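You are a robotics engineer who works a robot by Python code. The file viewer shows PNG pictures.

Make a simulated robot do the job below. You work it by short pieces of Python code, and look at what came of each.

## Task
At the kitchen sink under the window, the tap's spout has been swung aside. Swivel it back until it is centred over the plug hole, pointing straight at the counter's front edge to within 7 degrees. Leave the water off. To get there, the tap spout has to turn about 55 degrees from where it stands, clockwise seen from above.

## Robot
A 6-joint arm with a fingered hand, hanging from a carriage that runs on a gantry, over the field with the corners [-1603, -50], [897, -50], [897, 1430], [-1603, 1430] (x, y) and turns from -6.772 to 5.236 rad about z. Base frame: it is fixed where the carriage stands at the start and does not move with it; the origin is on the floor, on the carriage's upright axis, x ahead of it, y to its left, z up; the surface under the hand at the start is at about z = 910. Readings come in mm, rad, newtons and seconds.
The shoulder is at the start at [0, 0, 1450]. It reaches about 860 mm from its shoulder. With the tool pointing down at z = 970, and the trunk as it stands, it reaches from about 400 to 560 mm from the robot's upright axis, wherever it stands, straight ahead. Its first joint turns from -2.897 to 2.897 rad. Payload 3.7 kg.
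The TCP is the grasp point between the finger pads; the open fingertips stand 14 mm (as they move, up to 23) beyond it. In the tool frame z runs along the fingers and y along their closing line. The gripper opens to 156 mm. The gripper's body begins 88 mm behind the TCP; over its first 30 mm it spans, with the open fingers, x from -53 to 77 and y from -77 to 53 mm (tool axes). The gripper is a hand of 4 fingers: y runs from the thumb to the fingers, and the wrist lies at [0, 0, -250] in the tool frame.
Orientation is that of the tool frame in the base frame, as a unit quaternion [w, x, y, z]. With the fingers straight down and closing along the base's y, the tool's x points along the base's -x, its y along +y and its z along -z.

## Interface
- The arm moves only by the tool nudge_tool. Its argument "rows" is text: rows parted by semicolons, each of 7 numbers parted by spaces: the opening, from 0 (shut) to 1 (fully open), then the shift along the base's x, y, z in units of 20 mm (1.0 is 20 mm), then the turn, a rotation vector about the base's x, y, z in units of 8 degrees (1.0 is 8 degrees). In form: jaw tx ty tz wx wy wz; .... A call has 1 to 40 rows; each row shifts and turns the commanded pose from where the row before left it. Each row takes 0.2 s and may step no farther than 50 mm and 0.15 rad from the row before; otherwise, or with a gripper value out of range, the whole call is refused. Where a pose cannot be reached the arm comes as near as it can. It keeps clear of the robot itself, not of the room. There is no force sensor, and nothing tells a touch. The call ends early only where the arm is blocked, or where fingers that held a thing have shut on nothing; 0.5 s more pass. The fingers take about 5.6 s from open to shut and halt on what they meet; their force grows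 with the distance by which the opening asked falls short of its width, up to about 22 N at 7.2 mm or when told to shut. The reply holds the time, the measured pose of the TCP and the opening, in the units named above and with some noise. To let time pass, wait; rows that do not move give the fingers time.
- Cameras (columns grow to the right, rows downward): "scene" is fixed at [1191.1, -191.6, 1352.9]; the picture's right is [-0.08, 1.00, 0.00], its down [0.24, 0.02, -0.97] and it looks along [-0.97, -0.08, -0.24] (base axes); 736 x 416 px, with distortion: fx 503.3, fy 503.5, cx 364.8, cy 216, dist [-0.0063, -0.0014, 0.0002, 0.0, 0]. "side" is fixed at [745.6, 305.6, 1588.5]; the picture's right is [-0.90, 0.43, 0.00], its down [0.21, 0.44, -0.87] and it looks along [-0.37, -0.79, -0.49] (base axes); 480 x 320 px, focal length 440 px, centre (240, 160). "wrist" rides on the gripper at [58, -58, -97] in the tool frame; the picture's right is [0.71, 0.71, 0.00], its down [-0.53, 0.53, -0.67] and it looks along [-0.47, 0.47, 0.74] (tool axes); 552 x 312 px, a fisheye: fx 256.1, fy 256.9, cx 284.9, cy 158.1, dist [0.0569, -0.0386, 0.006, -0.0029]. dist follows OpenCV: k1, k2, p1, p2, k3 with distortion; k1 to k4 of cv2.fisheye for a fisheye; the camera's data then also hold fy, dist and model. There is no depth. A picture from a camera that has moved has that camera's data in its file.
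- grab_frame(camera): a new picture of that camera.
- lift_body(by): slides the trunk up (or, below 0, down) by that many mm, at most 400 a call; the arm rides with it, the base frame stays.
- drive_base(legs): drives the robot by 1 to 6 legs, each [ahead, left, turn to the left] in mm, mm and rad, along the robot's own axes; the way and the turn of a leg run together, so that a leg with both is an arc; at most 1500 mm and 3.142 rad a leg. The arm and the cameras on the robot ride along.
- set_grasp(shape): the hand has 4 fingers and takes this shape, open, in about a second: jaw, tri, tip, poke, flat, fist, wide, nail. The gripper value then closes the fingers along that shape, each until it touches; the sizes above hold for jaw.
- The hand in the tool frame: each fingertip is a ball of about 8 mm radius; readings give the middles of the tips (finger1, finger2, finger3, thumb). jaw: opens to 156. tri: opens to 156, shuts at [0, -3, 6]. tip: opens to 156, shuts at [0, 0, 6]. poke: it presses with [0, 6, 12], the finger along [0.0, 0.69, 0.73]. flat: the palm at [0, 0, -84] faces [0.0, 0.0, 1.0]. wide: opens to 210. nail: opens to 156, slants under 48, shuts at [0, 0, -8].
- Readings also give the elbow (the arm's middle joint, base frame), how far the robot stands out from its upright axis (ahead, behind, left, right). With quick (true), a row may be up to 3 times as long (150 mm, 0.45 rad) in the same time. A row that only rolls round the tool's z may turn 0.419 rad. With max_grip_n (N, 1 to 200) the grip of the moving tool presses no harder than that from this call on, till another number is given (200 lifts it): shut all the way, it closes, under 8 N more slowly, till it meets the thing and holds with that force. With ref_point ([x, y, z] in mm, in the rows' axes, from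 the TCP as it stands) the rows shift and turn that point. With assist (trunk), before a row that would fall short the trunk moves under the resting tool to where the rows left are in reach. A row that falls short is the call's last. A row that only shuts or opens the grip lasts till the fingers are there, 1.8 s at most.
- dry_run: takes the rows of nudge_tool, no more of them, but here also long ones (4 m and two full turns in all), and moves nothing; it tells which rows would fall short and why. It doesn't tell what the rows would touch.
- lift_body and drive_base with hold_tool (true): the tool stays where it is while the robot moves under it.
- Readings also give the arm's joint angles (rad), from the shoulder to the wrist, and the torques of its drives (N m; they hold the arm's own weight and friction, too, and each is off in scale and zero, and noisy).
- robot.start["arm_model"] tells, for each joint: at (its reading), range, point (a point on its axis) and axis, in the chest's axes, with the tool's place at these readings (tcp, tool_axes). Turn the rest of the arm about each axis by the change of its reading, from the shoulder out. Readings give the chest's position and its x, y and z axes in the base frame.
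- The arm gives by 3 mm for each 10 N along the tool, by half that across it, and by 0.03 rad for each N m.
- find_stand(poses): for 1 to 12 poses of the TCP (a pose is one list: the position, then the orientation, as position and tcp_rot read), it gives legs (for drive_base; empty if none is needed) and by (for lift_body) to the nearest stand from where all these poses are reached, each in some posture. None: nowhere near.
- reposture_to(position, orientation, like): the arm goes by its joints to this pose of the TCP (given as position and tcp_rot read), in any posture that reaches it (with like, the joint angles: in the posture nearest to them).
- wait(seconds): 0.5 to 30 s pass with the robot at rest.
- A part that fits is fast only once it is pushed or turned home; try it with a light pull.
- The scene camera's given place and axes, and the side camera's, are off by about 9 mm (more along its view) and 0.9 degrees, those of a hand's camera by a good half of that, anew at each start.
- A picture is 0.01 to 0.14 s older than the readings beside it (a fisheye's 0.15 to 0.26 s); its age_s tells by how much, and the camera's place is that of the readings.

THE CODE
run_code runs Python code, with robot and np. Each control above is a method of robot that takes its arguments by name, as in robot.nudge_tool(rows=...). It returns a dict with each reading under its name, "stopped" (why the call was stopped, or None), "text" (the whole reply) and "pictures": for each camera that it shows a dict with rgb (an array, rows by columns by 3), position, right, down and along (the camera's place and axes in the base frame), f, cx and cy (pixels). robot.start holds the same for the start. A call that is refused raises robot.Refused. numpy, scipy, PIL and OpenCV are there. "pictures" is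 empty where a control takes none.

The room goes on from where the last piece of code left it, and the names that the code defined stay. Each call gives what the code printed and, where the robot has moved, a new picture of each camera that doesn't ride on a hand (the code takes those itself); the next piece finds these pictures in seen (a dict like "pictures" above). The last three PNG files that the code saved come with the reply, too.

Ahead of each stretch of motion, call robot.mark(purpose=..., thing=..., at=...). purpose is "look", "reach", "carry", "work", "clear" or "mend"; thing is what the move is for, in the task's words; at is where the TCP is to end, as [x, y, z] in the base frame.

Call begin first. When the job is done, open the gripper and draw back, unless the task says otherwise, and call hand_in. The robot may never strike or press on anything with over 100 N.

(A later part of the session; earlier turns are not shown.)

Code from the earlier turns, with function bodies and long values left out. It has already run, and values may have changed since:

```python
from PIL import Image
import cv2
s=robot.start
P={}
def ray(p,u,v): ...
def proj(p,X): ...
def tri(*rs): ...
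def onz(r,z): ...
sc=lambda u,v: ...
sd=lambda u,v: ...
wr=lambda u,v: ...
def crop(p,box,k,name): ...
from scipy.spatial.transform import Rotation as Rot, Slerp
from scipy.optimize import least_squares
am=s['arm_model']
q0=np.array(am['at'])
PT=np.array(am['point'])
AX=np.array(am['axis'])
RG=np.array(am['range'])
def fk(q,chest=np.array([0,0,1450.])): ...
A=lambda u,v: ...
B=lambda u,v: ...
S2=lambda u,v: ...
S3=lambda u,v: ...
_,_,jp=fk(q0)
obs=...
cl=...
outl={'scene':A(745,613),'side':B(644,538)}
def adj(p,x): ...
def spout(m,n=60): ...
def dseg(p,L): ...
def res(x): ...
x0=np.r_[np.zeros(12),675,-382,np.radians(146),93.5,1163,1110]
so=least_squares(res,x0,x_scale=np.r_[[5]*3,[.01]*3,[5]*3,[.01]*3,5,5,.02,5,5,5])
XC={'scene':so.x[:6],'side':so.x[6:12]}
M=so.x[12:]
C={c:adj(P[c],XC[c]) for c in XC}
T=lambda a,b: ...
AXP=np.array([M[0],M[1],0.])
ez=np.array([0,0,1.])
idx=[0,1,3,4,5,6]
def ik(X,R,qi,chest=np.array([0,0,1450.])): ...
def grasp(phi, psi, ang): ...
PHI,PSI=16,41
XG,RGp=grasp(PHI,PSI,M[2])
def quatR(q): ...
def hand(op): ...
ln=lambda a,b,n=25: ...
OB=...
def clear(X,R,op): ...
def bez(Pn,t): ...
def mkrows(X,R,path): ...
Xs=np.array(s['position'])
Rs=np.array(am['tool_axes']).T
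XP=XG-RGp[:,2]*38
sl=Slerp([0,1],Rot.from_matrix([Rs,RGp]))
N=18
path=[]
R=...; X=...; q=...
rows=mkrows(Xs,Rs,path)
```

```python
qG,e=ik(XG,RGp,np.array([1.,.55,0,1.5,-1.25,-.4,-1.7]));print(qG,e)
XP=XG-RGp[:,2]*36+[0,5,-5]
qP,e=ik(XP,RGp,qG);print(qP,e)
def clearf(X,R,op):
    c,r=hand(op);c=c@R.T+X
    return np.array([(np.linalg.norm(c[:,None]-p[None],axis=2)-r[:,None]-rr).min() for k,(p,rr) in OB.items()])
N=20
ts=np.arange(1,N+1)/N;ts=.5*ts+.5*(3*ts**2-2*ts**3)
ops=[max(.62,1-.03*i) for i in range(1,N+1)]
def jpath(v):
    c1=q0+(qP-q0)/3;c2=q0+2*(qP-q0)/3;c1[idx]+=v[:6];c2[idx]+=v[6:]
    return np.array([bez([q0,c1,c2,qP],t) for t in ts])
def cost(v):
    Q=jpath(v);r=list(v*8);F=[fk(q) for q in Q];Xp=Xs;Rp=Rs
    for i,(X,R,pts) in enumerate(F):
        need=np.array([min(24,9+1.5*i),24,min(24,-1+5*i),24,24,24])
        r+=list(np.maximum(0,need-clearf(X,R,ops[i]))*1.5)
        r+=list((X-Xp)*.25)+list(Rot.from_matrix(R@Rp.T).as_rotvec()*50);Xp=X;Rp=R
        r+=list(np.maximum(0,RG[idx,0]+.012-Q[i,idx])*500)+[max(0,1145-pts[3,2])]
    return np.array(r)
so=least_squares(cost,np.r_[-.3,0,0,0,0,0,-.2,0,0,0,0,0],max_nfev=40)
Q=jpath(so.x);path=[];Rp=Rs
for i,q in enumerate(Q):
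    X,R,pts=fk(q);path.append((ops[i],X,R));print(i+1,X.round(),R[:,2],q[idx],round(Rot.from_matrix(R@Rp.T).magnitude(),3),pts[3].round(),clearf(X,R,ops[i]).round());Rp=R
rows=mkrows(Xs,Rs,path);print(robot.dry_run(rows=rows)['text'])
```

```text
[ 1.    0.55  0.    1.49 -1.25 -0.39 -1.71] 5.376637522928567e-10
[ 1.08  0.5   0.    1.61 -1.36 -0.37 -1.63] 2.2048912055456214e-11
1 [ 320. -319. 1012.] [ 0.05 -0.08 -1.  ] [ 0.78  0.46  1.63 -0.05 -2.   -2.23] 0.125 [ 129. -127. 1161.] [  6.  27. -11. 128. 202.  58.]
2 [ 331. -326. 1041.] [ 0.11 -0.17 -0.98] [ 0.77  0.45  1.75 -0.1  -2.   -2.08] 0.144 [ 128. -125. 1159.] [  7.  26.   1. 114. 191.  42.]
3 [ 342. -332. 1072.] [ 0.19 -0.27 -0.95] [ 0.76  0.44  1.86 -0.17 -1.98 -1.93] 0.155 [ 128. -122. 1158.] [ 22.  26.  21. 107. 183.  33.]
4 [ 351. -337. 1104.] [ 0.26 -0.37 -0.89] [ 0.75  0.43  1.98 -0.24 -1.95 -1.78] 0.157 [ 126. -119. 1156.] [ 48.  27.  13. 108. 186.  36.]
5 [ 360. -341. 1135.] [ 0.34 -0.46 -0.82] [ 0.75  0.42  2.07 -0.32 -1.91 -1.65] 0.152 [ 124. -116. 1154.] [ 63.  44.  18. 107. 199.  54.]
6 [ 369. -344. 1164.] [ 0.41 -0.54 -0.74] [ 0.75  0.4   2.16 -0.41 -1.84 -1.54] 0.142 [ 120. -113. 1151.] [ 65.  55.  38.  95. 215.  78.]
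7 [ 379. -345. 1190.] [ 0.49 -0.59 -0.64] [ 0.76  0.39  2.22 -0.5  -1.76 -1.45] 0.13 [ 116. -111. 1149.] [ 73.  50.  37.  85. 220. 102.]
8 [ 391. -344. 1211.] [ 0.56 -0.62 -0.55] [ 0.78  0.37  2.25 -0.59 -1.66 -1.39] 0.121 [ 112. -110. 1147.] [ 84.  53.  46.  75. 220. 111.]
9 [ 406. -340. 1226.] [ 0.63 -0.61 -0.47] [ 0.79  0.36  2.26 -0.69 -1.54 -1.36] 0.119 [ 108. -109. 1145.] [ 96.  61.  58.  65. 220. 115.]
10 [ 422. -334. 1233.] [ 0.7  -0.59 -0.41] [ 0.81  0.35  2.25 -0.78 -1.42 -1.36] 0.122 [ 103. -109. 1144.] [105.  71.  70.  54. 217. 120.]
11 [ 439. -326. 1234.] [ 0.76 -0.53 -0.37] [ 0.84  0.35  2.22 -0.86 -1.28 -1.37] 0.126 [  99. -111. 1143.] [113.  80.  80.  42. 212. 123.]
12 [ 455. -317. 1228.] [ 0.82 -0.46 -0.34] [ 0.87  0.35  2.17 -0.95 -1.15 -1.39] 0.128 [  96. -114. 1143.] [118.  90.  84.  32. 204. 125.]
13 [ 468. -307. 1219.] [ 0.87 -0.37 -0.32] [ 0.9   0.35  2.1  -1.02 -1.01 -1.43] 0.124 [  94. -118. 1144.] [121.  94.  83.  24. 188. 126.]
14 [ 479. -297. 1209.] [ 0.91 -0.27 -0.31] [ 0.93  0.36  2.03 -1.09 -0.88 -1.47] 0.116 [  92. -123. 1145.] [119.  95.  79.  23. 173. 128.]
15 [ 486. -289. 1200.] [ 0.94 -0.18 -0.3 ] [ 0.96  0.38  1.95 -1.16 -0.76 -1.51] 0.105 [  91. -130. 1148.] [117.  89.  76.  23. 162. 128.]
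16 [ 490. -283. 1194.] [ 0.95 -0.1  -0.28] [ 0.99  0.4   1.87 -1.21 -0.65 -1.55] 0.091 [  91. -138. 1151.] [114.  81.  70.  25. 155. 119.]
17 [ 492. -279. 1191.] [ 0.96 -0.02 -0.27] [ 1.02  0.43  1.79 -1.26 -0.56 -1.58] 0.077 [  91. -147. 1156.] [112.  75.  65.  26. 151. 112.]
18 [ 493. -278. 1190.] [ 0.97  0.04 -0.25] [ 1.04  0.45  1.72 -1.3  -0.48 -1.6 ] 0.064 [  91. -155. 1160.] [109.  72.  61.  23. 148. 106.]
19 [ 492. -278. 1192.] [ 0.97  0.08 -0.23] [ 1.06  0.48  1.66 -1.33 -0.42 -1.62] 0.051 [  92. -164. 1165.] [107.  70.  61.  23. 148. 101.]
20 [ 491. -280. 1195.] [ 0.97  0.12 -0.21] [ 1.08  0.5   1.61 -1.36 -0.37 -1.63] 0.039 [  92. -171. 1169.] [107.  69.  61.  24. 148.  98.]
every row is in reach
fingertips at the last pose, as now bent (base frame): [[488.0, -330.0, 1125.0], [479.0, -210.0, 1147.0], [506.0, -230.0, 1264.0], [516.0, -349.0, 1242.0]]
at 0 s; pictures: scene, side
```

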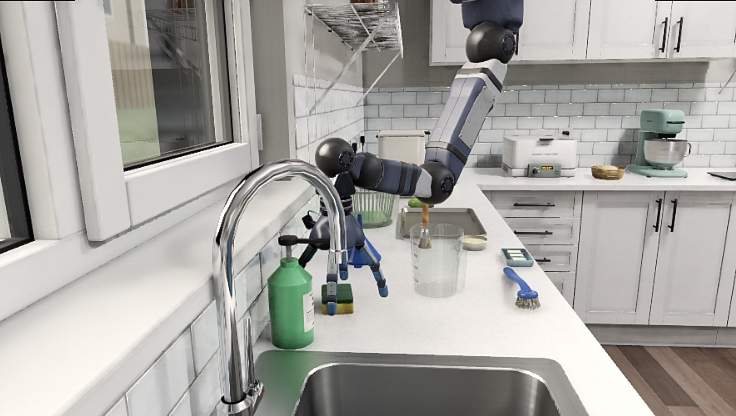

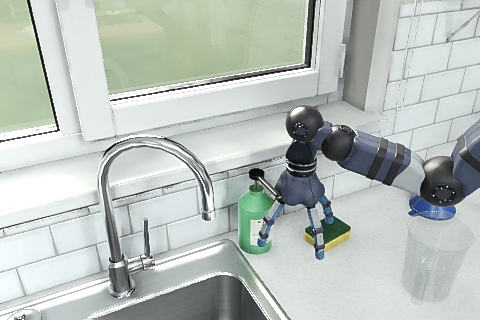

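```python
from scipy.spatial import cKDTree
OB['nozzle']=(np.r_[ln([368,-389,1099],[366,-292,1097],60),ln([366,-292,1097],[366,-292,1086],6)],7)
TR=[(cKDTree(p),rr) for p,rr in OB.values()]
HC={}
def clearf(X,R,op):
    k=round(op,2)
    if k not in HC:HC[k]=hand(k)
    c,r=HC[k];c=c@R.T+X
    return np.array([(t.query(c)[0]-r-rr).min() for t,rr in TR])
NF=44
def tim(n):
    t=np.arange(1,n+1)/n;return .5*t+.5*(3*t**2-2*t**3)
def jpath(v,n):
    cs=[q0]
    for k in range(3):
        c=q0+(qP-q0)*(k+1)/4;c[idx]+=v[6*k:6*k+6];cs.append(c)
    return np.array([bez(cs+[qP],t) for t in tim(n)])
def cost(v):
    Q=jpath(v,NF);r=list(v*6);Xp=Xs;Rp=Rs
    for i,q in enumerate(Q):
        X,R,pts=fk(q);j=(i+1)/2
        need=np.array([min(24,9+1.5*j),24,min(26,-3+6*j),22,24,24])
        r+=list(np.maximum(0,need-clearf(X,R,min(1,max(.62,1.04-.03*j))))*2)
        r+=list((X-Xp)*.4)+list(Rot.from_matrix(R@Rp.T).as_rotvec()*90);Xp=X;Rp=R
        r+=list(np.maximum(0,RG[idx,0]+.015+.004*j-q[idx])*500)+[max(0,1138-pts[3,2])]
    return np.array(r)
lin=lambda k:(q0+(qP-q0)*k/4)[idx]
v0=np.r_[np.array([.55,.2,1.8,0,-1.9,-2.2])-lin(1),np.array([.4,.25,2.3,-.3,-1.7,-1.9])-lin(2),np.array([.9,.3,2.2,-1.2,-.9,-1.6])-lin(3)]
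so=least_squares(cost,v0,max_nfev=30,x_scale=.1)
N=22;Q=jpath(so.x,N);ops=[max(.62,1-.03*i) for i in range(1,N+1)];path=[];Rp=Rs
for i,q in enumerate(Q):
    X,R,pts=fk(q);path.append((ops[i],X,R));print(i+1,X.round(),R[:,2],q[idx],round(Rot.from_matrix(R@Rp.T).magnitude(),3),pts[3].round(),clearf(X,R,min(1,ops[i]+.04)).round());Rp=R
rows=mkrows(Xs,Rs,path);print(robot.dry_run(rows=rows)['text'])
```

```text
1 [ 307. -299.  990.] [ 0.02 -0.07 -1.  ] [ 0.77  0.39  1.66 -0.09 -1.99 -2.28] 0.073 [ 116. -112. 1149.] [ 10.  40.  -0. 142. 221.  73.]
2 [ 307. -287.  998.] [ 0.05 -0.15 -0.99] [ 0.74  0.32  1.79 -0.19 -1.98 -2.17] 0.085 [ 105.  -95. 1140.] [ 13.  44.   7. 140. 228.  92.]
3 [ 309. -277. 1012.] [ 0.09 -0.23 -0.97] [ 0.71  0.28  1.91 -0.3  -1.98 -2.06] 0.093 [  95.  -82. 1133.] [ 16.  45.  16. 134. 232.  96.]
4 [ 314. -272. 1031.] [ 0.13 -0.31 -0.94] [ 0.69  0.25  2.01 -0.41 -1.98 -1.94] 0.1 [  90.  -74. 1129.] [ 20.  41.  21. 124. 233.  97.]
5 [ 322. -272. 1055.] [ 0.18 -0.39 -0.9 ] [ 0.67  0.24  2.09 -0.52 -1.98 -1.82] 0.104 [  90.  -71. 1129.] [ 30.  39.  23. 112. 228.  95.]
6 [ 333. -276. 1080.] [ 0.23 -0.47 -0.85] [ 0.66  0.25  2.15 -0.63 -1.97 -1.71] 0.106 [  94.  -73. 1130.] [ 47.  34.  23.  96. 220.  95.]
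7 [ 347. -284. 1106.] [ 0.29 -0.53 -0.8 ] [ 0.66  0.28  2.19 -0.72 -1.95 -1.6 ] 0.103 [ 102.  -78. 1134.] [ 67.  39.  33.  84. 212.  99.]
8 [ 362. -294. 1131.] [ 0.34 -0.58 -0.74] [ 0.66  0.32  2.2  -0.8  -1.92 -1.52] 0.096 [ 110.  -86. 1139.] [ 81.  53.  37.  73. 207. 105.]
9 [ 377. -304. 1152.] [ 0.4  -0.61 -0.69] [ 0.68  0.35  2.21 -0.87 -1.87 -1.45] 0.087 [ 117.  -94. 1144.] [ 75.  66.  31.  64. 205. 112.]
10 [ 392. -315. 1169.] [ 0.45 -0.62 -0.64] [ 0.7   0.38  2.2  -0.93 -1.8  -1.4 ] 0.078 [ 121. -102. 1148.] [ 72.  52.  31.  59. 205. 117.]
11 [ 405. -323. 1181.] [ 0.52 -0.62 -0.59] [ 0.74  0.39  2.18 -0.97 -1.71 -1.37] 0.075 [ 121. -109. 1150.] [ 72.  44.  31.  55. 205. 109.]
12 [ 416. -329. 1186.] [ 0.58 -0.59 -0.56] [ 0.78  0.4   2.17 -1.   -1.59 -1.37] 0.078 [ 117. -114. 1150.] [ 73.  41.  34.  51. 204. 103.]
13 [ 426. -331. 1187.] [ 0.65 -0.56 -0.52] [ 0.82  0.38  2.15 -1.02 -1.46 -1.39] 0.087 [ 109. -117. 1148.] [ 72.  40.  37.  45. 198.  99.]
14 [ 435. -329. 1184.] [ 0.72 -0.5  -0.49] [ 0.87  0.36  2.13 -1.04 -1.31 -1.42] 0.095 [  99. -116. 1145.] [ 70.  40.  38.  38. 193.  96.]
15 [ 442. -323. 1180.] [ 0.78 -0.44 -0.45] [ 0.91  0.34  2.1  -1.06 -1.16 -1.45] 0.102 [  89. -115. 1141.] [ 69.  44.  38.  30. 191.  96.]
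16 [ 448. -316. 1176.] [ 0.84 -0.36 -0.4 ] [ 0.95  0.32  2.06 -1.08 -1.   -1.5 ] 0.105 [  80. -113. 1138.] [ 71.  50.  38.  24. 190.  99.]
17 [ 455. -307. 1174.] [ 0.89 -0.29 -0.36] [ 0.99  0.31  2.01 -1.11 -0.86 -1.54] 0.106 [  74. -113. 1137.] [ 76.  55.  38.  22. 180. 104.]
18 [ 462. -298. 1174.] [ 0.93 -0.2  -0.31] [ 1.02  0.31  1.95 -1.15 -0.72 -1.57] 0.103 [  72. -117. 1138.] [ 80.  62.  40.  23. 170. 106.]
19 [ 469. -291. 1176.] [ 0.95 -0.12 -0.27] [ 1.05  0.34  1.88 -1.2  -0.6  -1.6 ] 0.098 [  73. -126. 1141.] [ 86.  59.  45.  26. 161. 101.]
20 [ 477. -286. 1180.] [ 0.97 -0.03 -0.24] [ 1.06  0.38  1.79 -1.25 -0.51 -1.62] 0.091 [  77. -139. 1148.] [ 92.  58.  49.  30. 154.  98.]
21 [ 484. -282. 1187.] [ 0.97  0.05 -0.22] [ 1.07  0.44  1.7  -1.3  -0.43 -1.63] 0.083 [  84. -154. 1158.] [100.  62.  53.  33. 149.  97.]
22 [ 491. -280. 1195.] [ 0.97  0.12 -0.21] [ 1.08  0.5   1.61 -1.36 -0.37 -1.63] 0.072 [  92. -171. 1169.] [107.  69.  61.  26. 146.  98.]
every row is in reach
fingertips at the last pose, as now bent (base frame): [[488.0, -330.0, 1125.0], [479.0, -210.0, 1147.0], [506.0, -230.0, 1264.0], [516.0, -349.0, 1242.0]]
at 0 s; pictures: scene, side
```

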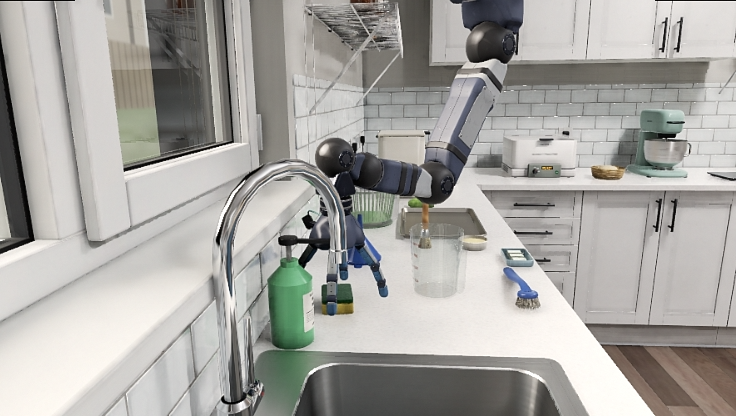

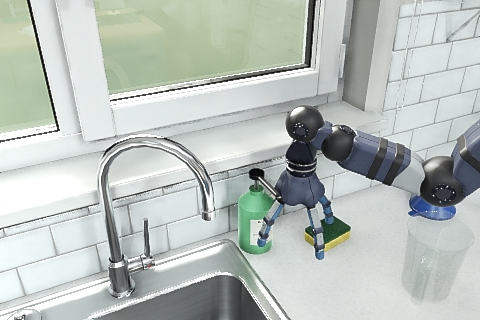

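```python
robot.mark(purpose='reach',thing='tap spout',at=[float(v) for v in XG.round()])
r=robot.nudge_tool(rows=rows);print(r['text'])
Xc,Rc=path[-1][1],path[-1][2]
def save(p,name,k,pts=None):
    im=np.array(Image.fromarray(p['rgb']).resize((p['rgb'].shape[1]*k,p['rgb'].shape[0]*k),Image.LANCZOS))
    if pts is not None:
        for u,v in (proj(p,pts)+.5)*k-.5: cv2.circle(im,(int(u),int(v)),2,(255,0,0),-1)
    Image.fromarray(im).save(name)
def look(pts=None):
    o={}
    for c,k in(('scene',2),('side',3),('wrist',3)):
        p=robot.grab_frame(camera=c)['pictures'][c]
        if c in XC:p=adj(p,XC[c])
        o[c]=p;save(p,c+'.png',k,pts)
    return o
L1=look(np.r_[spout(M)[::5],[XG]])
```

```text
time: 4.8
position: [489.9, -280.6, 1196.3]
tcp_rot: [0.611, -0.273, 0.727, -0.152]
gripper_width: 96.0
shape: jaw
fingertips: [[56.3, 1.0, 6.1], [-0.1, 56.7, 5.7], [-56.0, 0.7, 6.3], [0.6, -56.1, 6.6]]
joint angles: [1.079, 0.499, 0.0, 1.616, -1.354, -0.372, -1.63]
joint torques: [0.04, 14.2, -0.36, 4.47, 1.2, 0.84, -0.08]
elbow: [94.4, -167.7, 1169.2]
joints allow a turn about the tool's z of: [4.538, -1.396]
trunk travel left (down, up): [-517.0, 162.0]
robot x, y, heading: [-0.3, 0.1, -0.005]
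stands out: [520.0, 94.0, 94.0, 405.0]
chest position: [-0.4, -0.8, 1450.2]
chest axes: [[1.0, 0.0, -0.0001], [0.0, 1.0, 0.0001], [0.0001, -0.0001, 1.0]]
at 5 s; pictures: scene, side, scene.png, side.png, wrist.png
```

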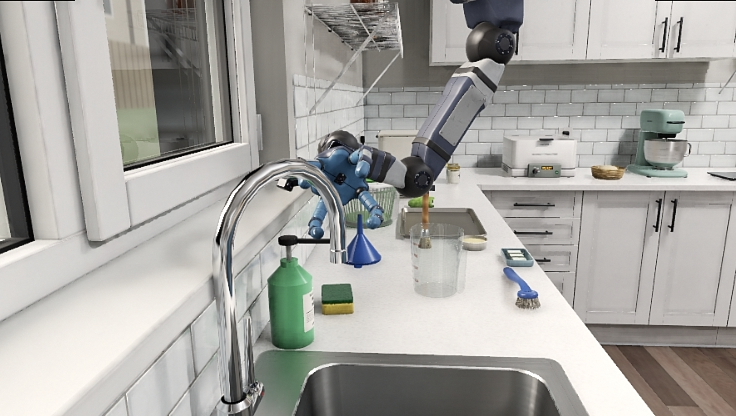

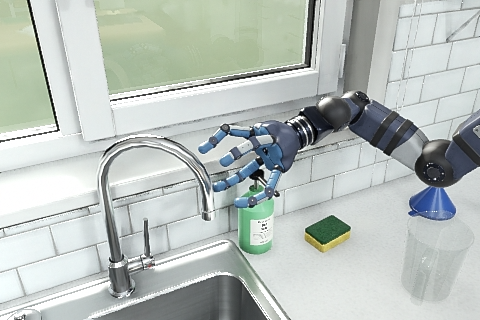

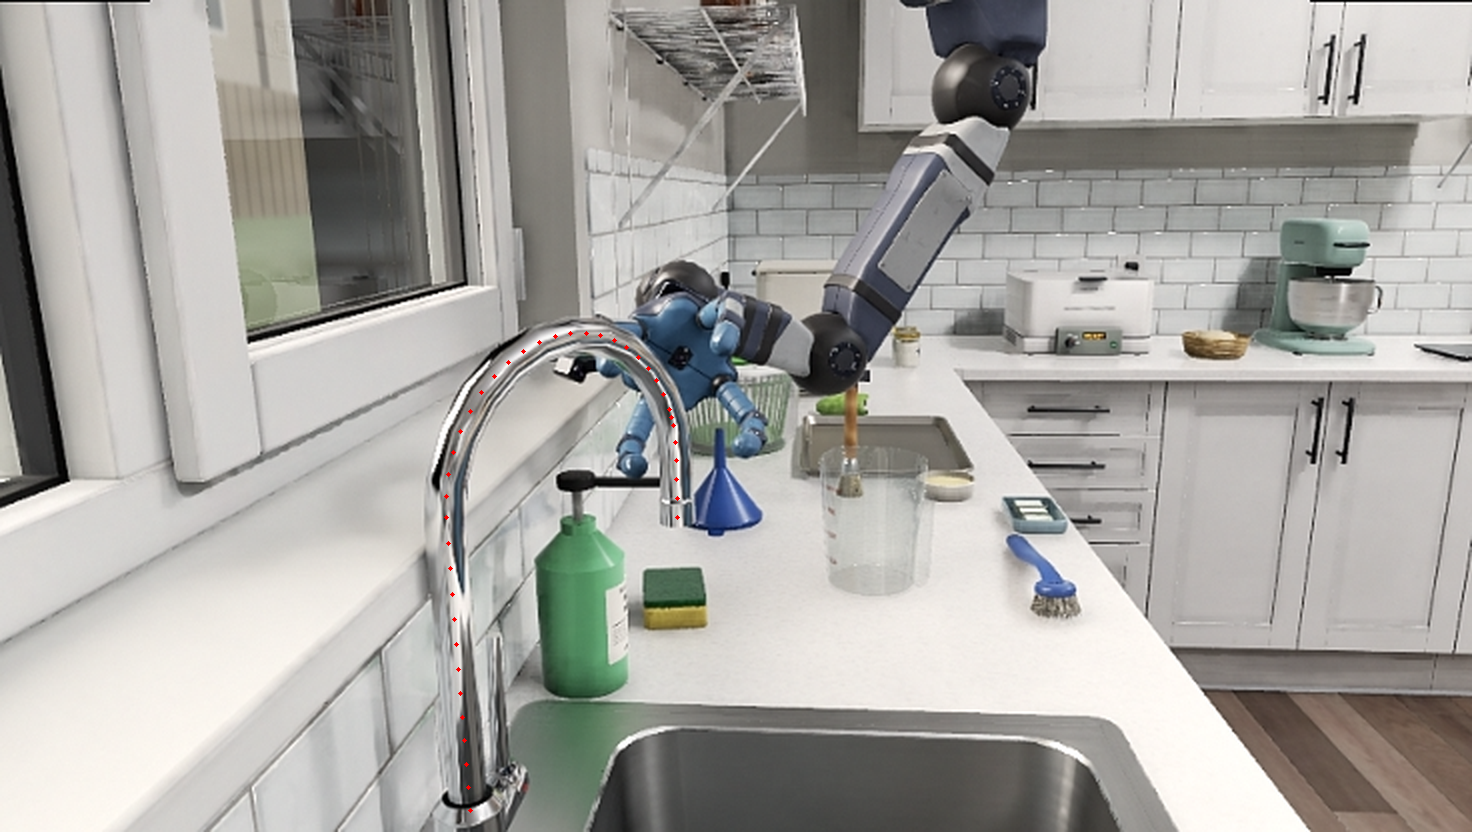

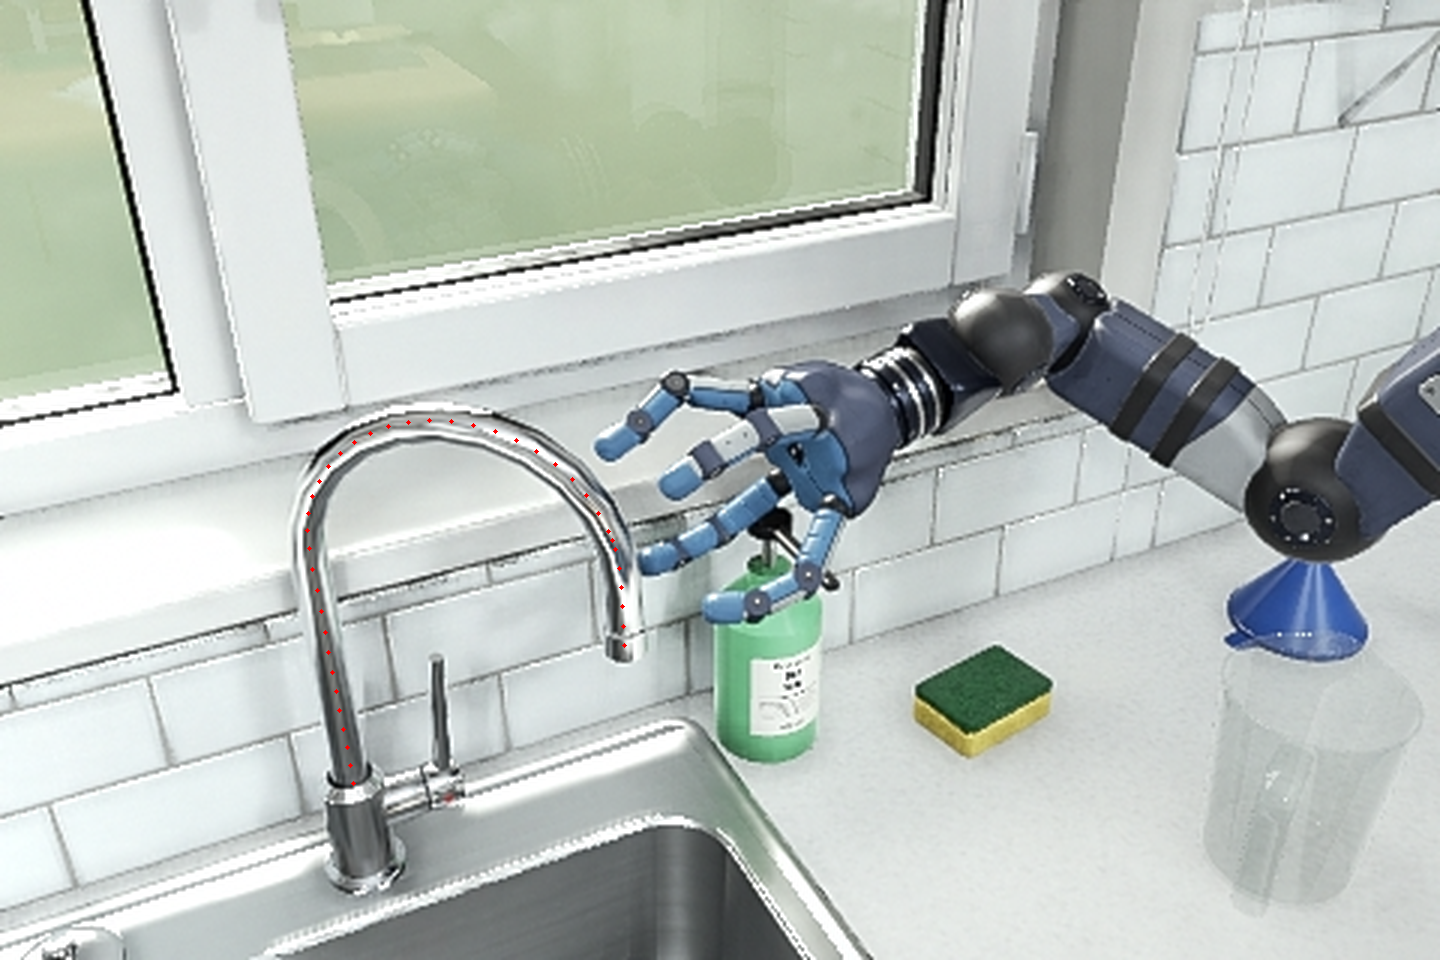

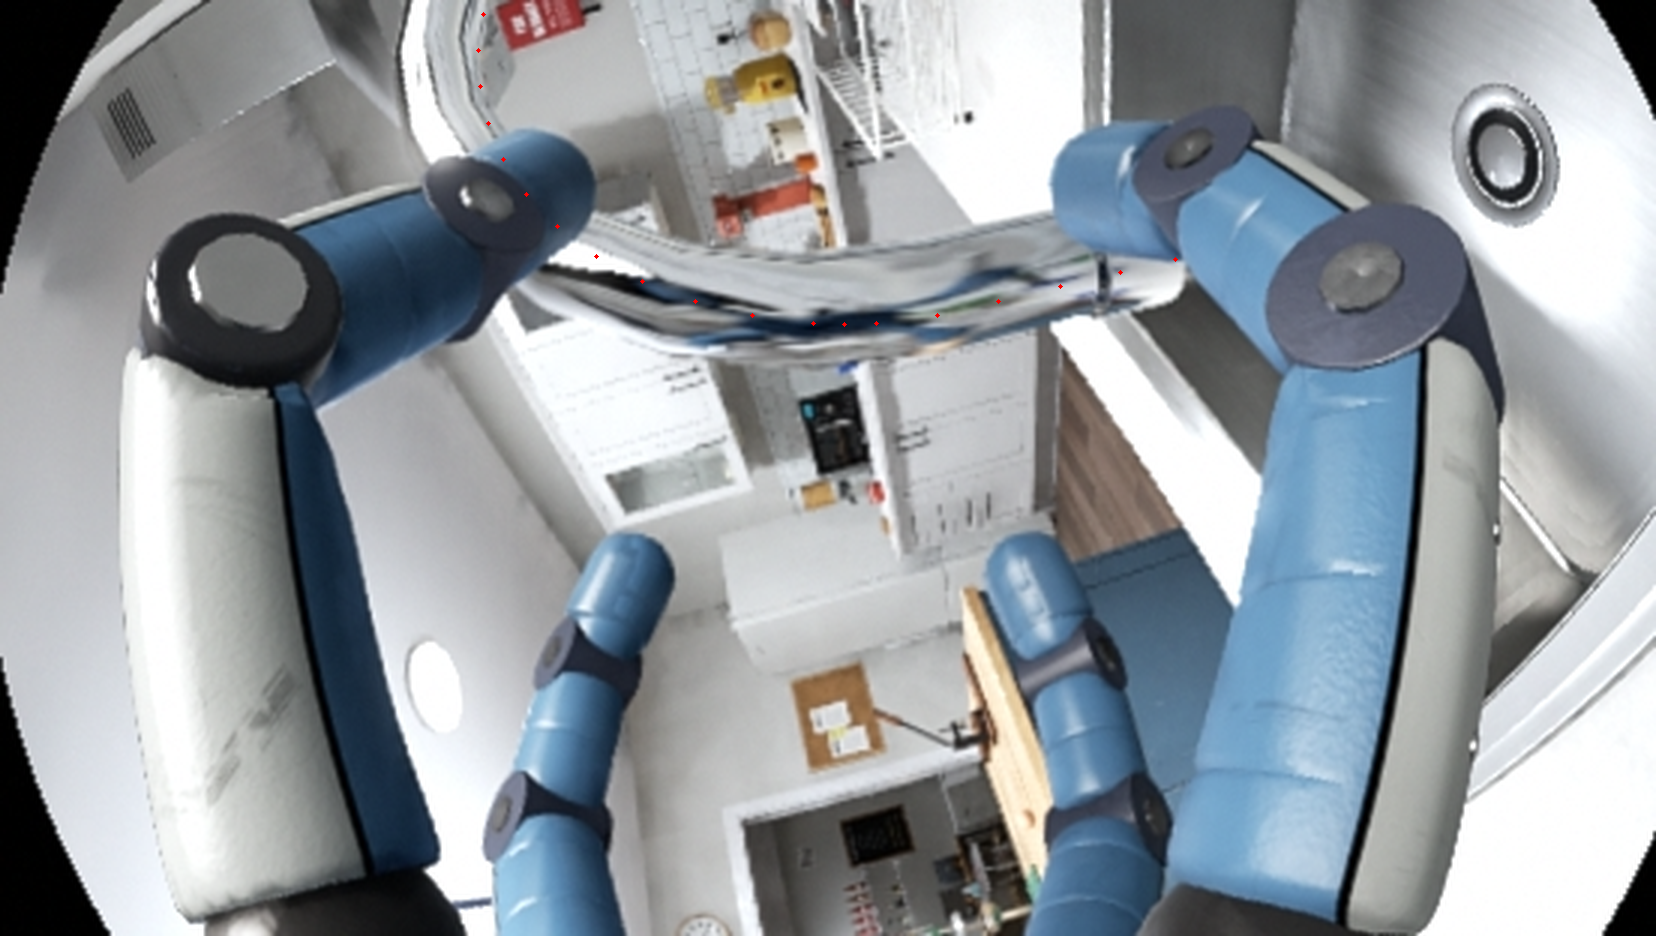

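```python
X1=np.array(r['position']);R1=quatR(r['tcp_rot']);ft=np.array([[56.2,0,6],[0,56.2,6],[-56.2,0,6],[0,-56.2,6]])@R1.T+X1
print(ft)
for c,k in(('scene',2),('side',3),('wrist',3)):print(c,((proj(L1[c],ft)+.5)*k-.5).round().tolist())
P['wrist1']=L1['wrist']
obs['scene']+=[(ft[0],S2(633,464)),(ft[1],S2(746,445)),(ft[2],S2(724,340))]
obs['side']+=[(ft[0],S3(650,560)),(ft[1],S3(717,607)),(ft[2],S3(674,485)),(ft[3],S3(608,447))]
obs['wrist1']=[(ft[0],S3(1107,188)),(ft[1],S3(1027,573)),(ft[2],S3(634,574)),(ft[3],S3(540,186))]
cl['wrist1']=[S3(440,50),S3(455,130),S3(640,282),S3(740,305),S3(840,311),S3(940,298),S3(1040,272)]
cams=['scene','side','wrist1']
def res(x):
    r=[];sp=spout(x[18:])
    for i,c in enumerate(cams):
        xc=x[6*i:6*i+6];p=adj(P[c],xc);w=c=='wrist1'
        r+=list(xc[:3]/(3.5 if w else 6))+list(xc[3:]/(.007 if w else 0.01))
        for X,uv in obs[c]: r+=list((proj(p,X)[0]-uv)/(1.5 if w else 0.7))
        L=proj(p,sp if not w else sp[90:])
        r+=[dseg(uv,L)/(2 if w else 0.8) for uv in cl[c]]
        if not w:r+=list((L[-1]-outl[c])/1.)
    return np.array(r)
so=least_squares(res,np.r_[XC['scene'],XC['side'],np.zeros(6),M],x_scale=np.r_[([5]*3+[.01]*3)*3,5,5,.02,5,5,5])
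print(so.x[:18].reshape(3,6)*[1,1,1,57.3,57.3,57.3],so.x[18:],np.degrees(so.x[20]));print(so.fun.round(1))
M2=so.x[18:];XW=np.r_[R1.T@so.x[12:15],R1.T@so.x[15:18]]
wadj=lambda p,R:adj(p,np.r_[R@XW[:3],R@XW[3:]])
print('plug',tri(ray(wadj(P['wrist'],Rs),*S3(607,592)),ray(wadj(L1['wrist'],R1),*S3(1505,155))))
```

```text
[[ 489.9  -312.69 1149.77]
 [ 483.86 -234.7  1163.87]
 [ 501.57 -247.16 1240.35]
 [ 507.61 -325.14 1226.24]]
scene [[637.0, 463.0], [743.0, 443.0], [723.0, 343.0], [611.0, 364.0]]
side [[651.0, 560.0], [717.0, 605.0], [675.0, 484.0], [611.0, 447.0]]
wrist [[1142.0, 225.0], [1055.0, 582.0], [677.0, 583.0], [598.0, 223.0]]
[[ 0.7   4.97 -7.35 -0.7   0.06 -0.23]
 [-3.06 -1.56  1.75  0.37 -0.52 -0.73]
 [ 0.56  7.71 -5.43 -0.35  0.23 -0.03]] [ 674.96 -387.35    2.53   93.96 1166.47 1114.09] 144.68908126739046
[ 0.1  0.8 -1.2 -1.2  0.1 -0.4 -0.3  0.5 -0.   0.5 -0.7  0.1 -0.3 -1.1  0.5 -0.3  2.4 -0.4 -2.  -1.1 -1.   2.  -0.3  0.3  0.6  0.7 -0.5 -1.5  0.4  1.  -0.5
  0.7  0.5  0.4  0.2 -0.2 -0.5 -0.3  0.3  0.6 -0.9 -1.3  0.1  0.7  0.   0.5 -0.3  0.1 -0.4 -0.3  0.1  0.4 -0.   0.4 -0.8 -0.2 -0.2 -0.3  0.4  0.  -0.9 -0.6
 -0.6  1.4  1.  -0.5 -1.1  0.7  1.6  0.8 -0.4 -0.2 -0.2  0.3  0.2  2.2 -1.6 -0.9  0.6 -0.1  0.3  0.3  0.1  0.1  0.  -0.4 -0.2  1.4  0.5  0.5  0.   0.1  0.6
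  0.9  0.6]
plug (array([ 692.05, -177.99,  724.89]), [3.1, 3.1])
at 5 s; pictures: none, as the robot has not moved
```

```python
M=M2;AXP=np.array([M[0],M[1],0.])
XG,RGp=grasp(PHI,PSI,M[2]);XGc=XG+RGp[:,2]*1.0
pa=[(op,Xc+(XGc-Xc)*t,RGp) for op,t in((.59,.25),(.56,.58),(.53,.86),(.5,1.))]+[(0,XGc,RGp)]
robot.mark(purpose='reach',thing='tap spout',at=[float(v) for v in XGc.round()])
r=robot.nudge_tool(rows=mkrows(Xc,Rc,pa),max_grip_n=14);print(r['text'],XGc)
Xc,Rc=XGc,RGp
L2=look(spout(M)[::5])
```

```text
time: 8.6
position: [527.2, -283.2, 1192.3]
tcp_rot: [0.611, -0.272, 0.728, -0.152]
gripper_width: 31.7
shape: jaw
fingertips: [[18.7, -3.0, 3.7], [-2.6, 20.7, 4.6], [-20.8, 2.2, 4.7], [0.0, -22.0, 6.2]]
joint angles: [0.995, 0.545, 0.0, 1.494, -1.244, -0.393, -1.719]
joint torques: [-0.35, 13.0, -0.8, 5.41, -0.06, 1.37, -0.11]
elbow: [113.6, -172.5, 1177.7]
joints allow a turn about the tool's z of: [4.712, -1.222]
trunk travel left (down, up): [-517.0, 162.0]
robot x, y, heading: [-0.3, 0.1, -0.005]
stands out: [550.0, 94.0, 94.0, 407.0]
chest position: [0.1, -1.2, 1450.2]
chest axes: [[1.0, 0.0, 0.0005], [0.0, 1.0, -0.0003], [-0.0005, 0.0003, 1.0]] [ 525.55 -280.72 1192.16]
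at 9 s; pictures: scene, side, scene.png, side.png, wrist.png
```

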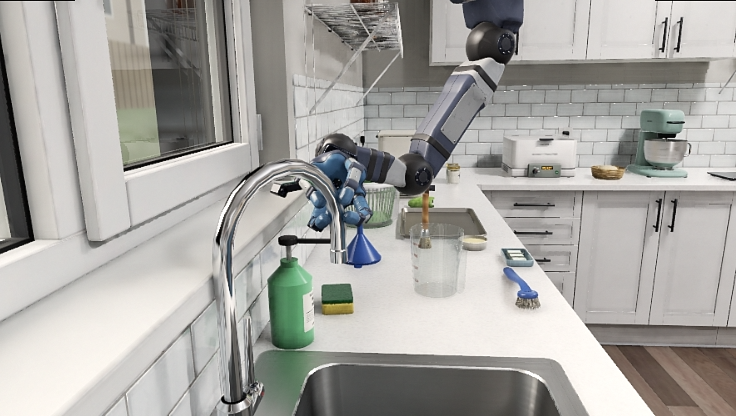

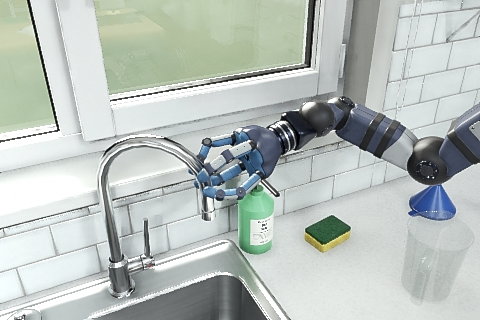

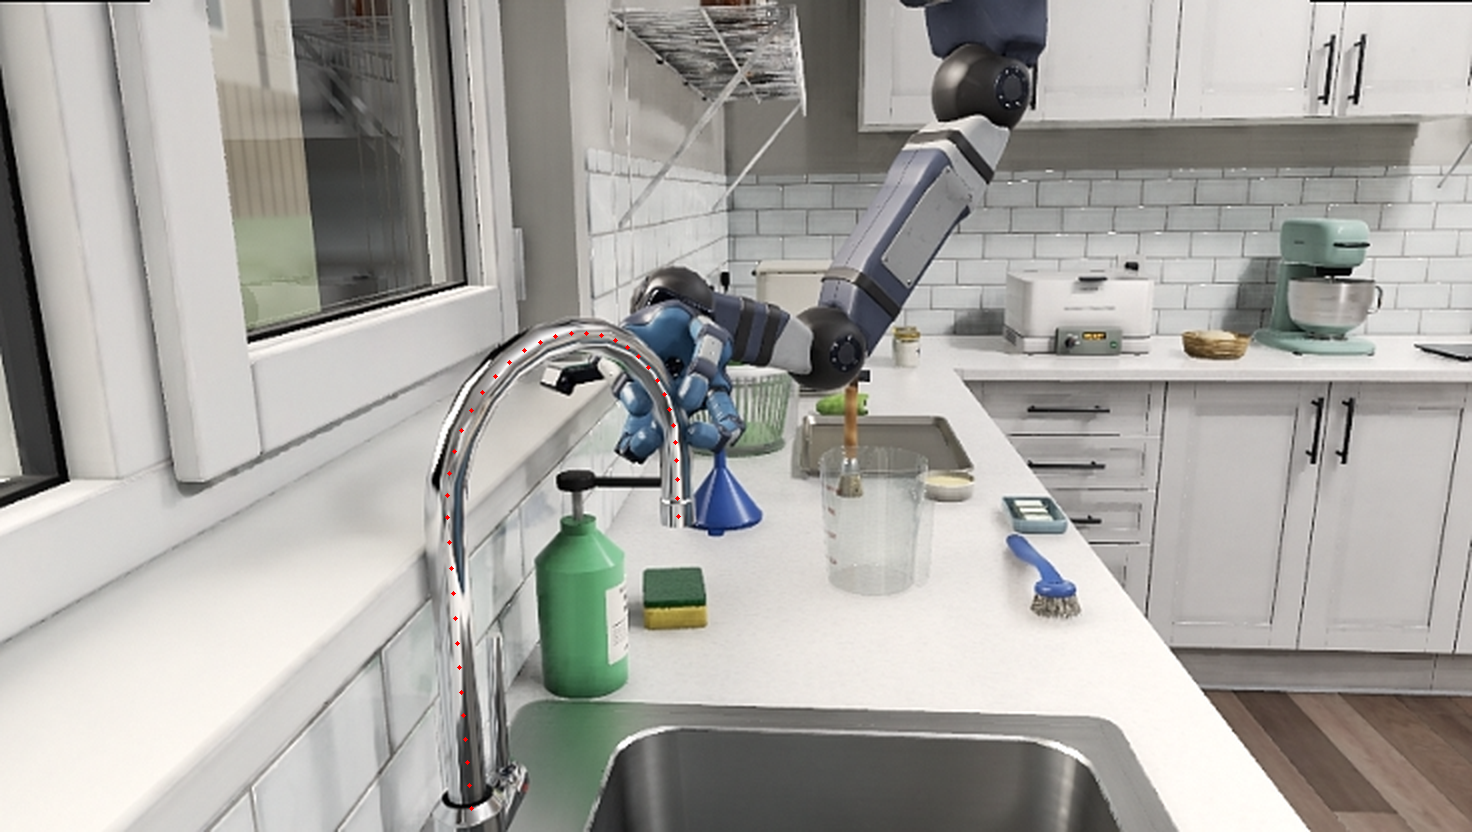

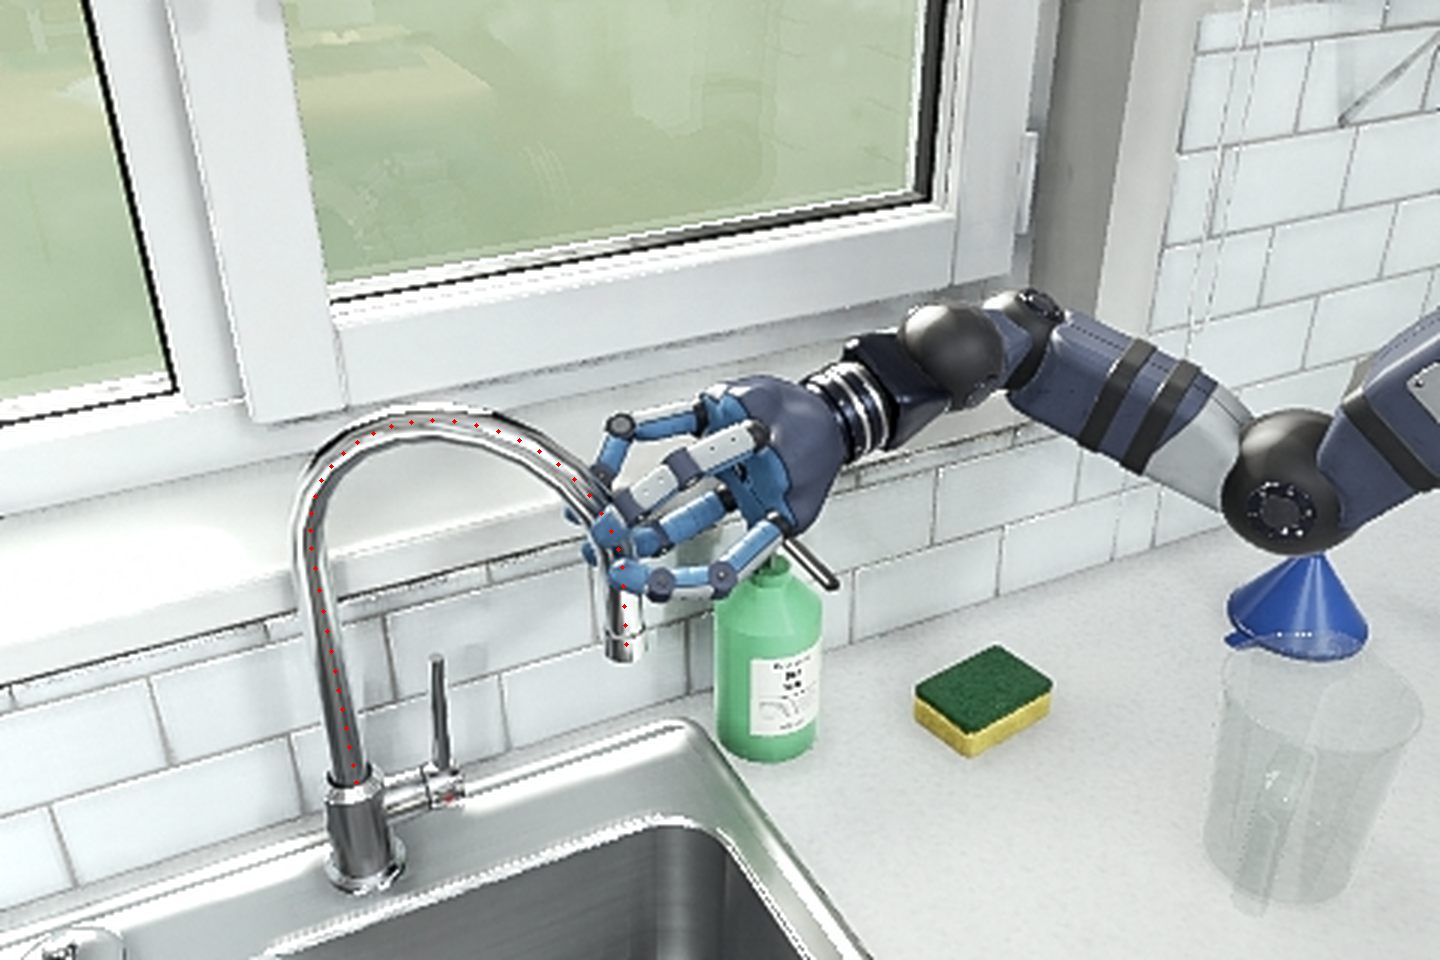

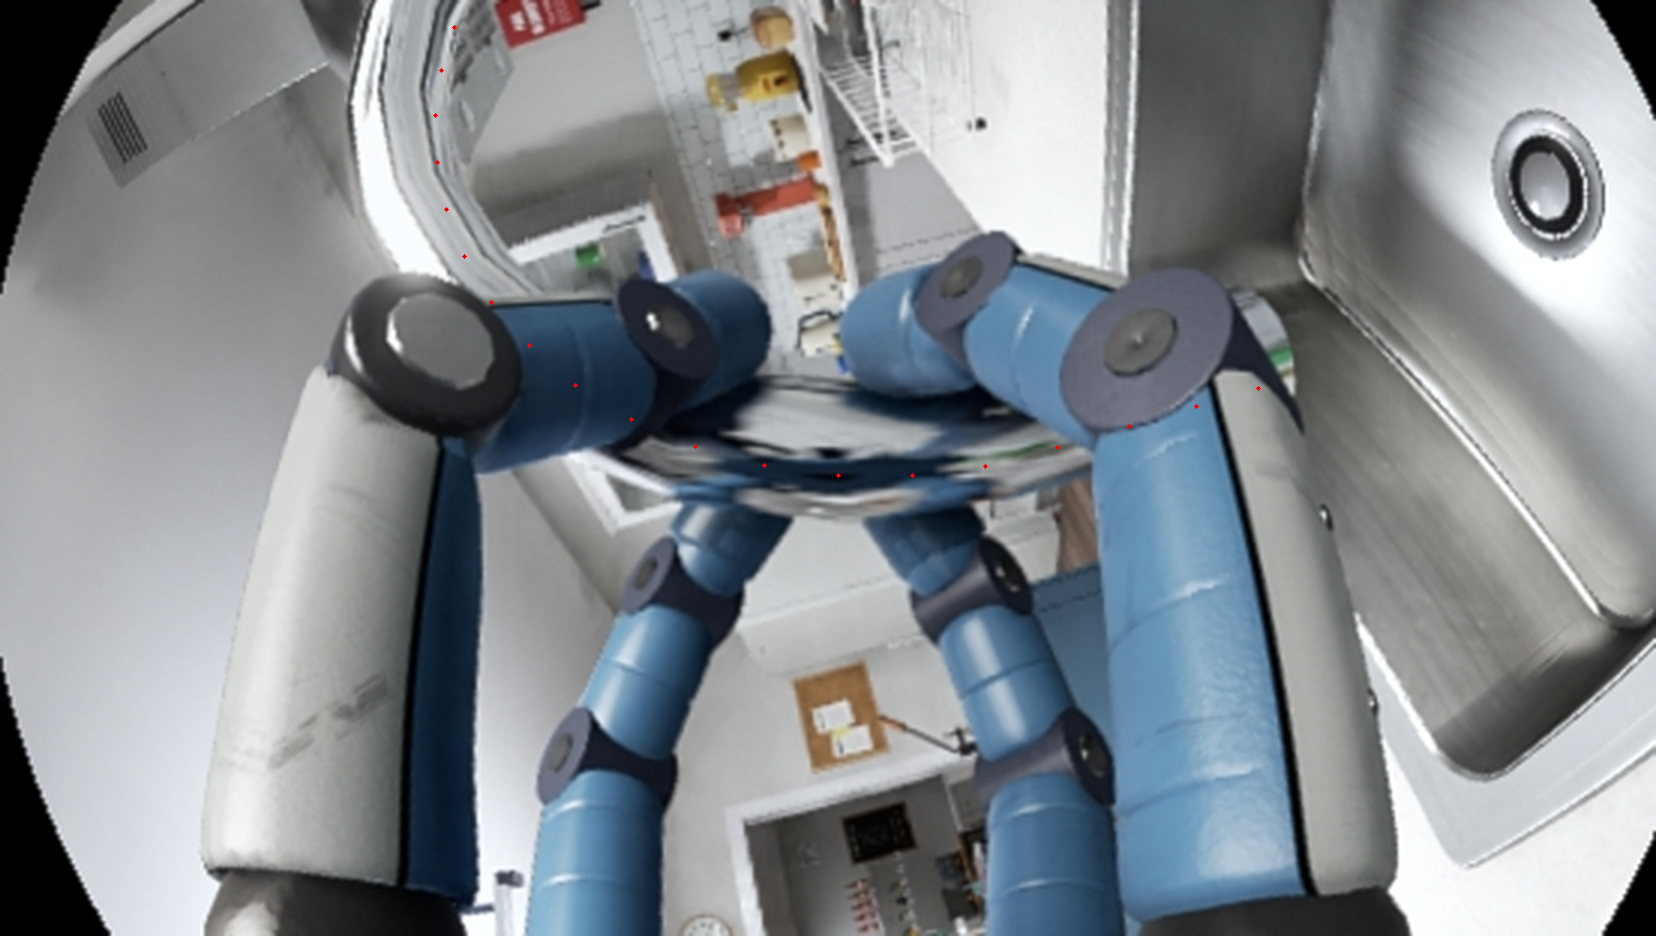

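```python
sh=np.array([2.,-2.3,0]);pa=[];q=np.array(r['joint angles'])
for i,t in enumerate(tim(18)):
    Rz=Rot.from_rotvec([0,0,-np.radians(55.3)*t]).as_matrix()
    X=AXP+Rz@(Xc-AXP)+sh*min(1,(i+1)/2);pa.append((0,X,Rz@Rc));q,e=ik(X,Rz@Rc,q)
print(X,q,e)
rows=mkrows(Xc,Rc,pa);d=robot.dry_run(rows=rows)['text'];print(d)
if 'every row is in reach' in d:
    robot.mark(purpose='work',thing='tap spout',at=[float(v) for v in X.round()])
    r=robot.nudge_tool(rows=rows);print(r['text'],r['stopped'])
    Xc,Rc=pa[-1][1:]
    Mf=M.copy();Mf[2]=np.pi/2
    L3=look(spout(Mf)[::5])
```

```text
[ 679.57 -206.11 1192.16] [-0.07  0.84  0.    0.85  0.94 -0.28 -2.27] 2.450592497008008e-10
every row is in reach
fingertips at the last pose, as now bent (base frame): [[671.0, -216.0, 1178.0], [696.0, -196.0, 1182.0], [696.0, -203.0, 1208.0], [672.0, -224.0, 1204.0]]
time: 12.7
position: [680.2, -205.5, 1193.6]
tcp_rot: [0.472, 0.094, 0.771, -0.417]
gripper_width: 32.4
shape: jaw
fingertips: [[19.0, -1.6, 4.4], [-2.1, 21.3, 3.8], [-21.3, 2.4, 4.7], [0.4, -20.5, 4.8]]
joint angles: [-0.072, 0.843, 0.0, 0.85, 0.942, -0.281, -2.274]
joint torques: [1.59, 17.2, -0.04, 5.55, 0.07, 0.92, -0.12]
elbow: [277.4, 21.6, 1253.1]
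joints allow a turn about the tool's z of: [5.236, -0.698]
trunk travel left (down, up): [-517.0, 162.0]
robot x, y, heading: [-0.3, 0.1, -0.005]
stands out: [711.0, 94.0, 94.0, 234.0]
chest position: [-0.3, -0.7, 1450.2]
chest axes: [[1.0, 0.0, 0.0], [0.0, 1.0, 0.0002], [0.0, -0.0002, 1.0]] None
at 13 s; pictures: scene, side, scene.png, side.png, wrist.png
```

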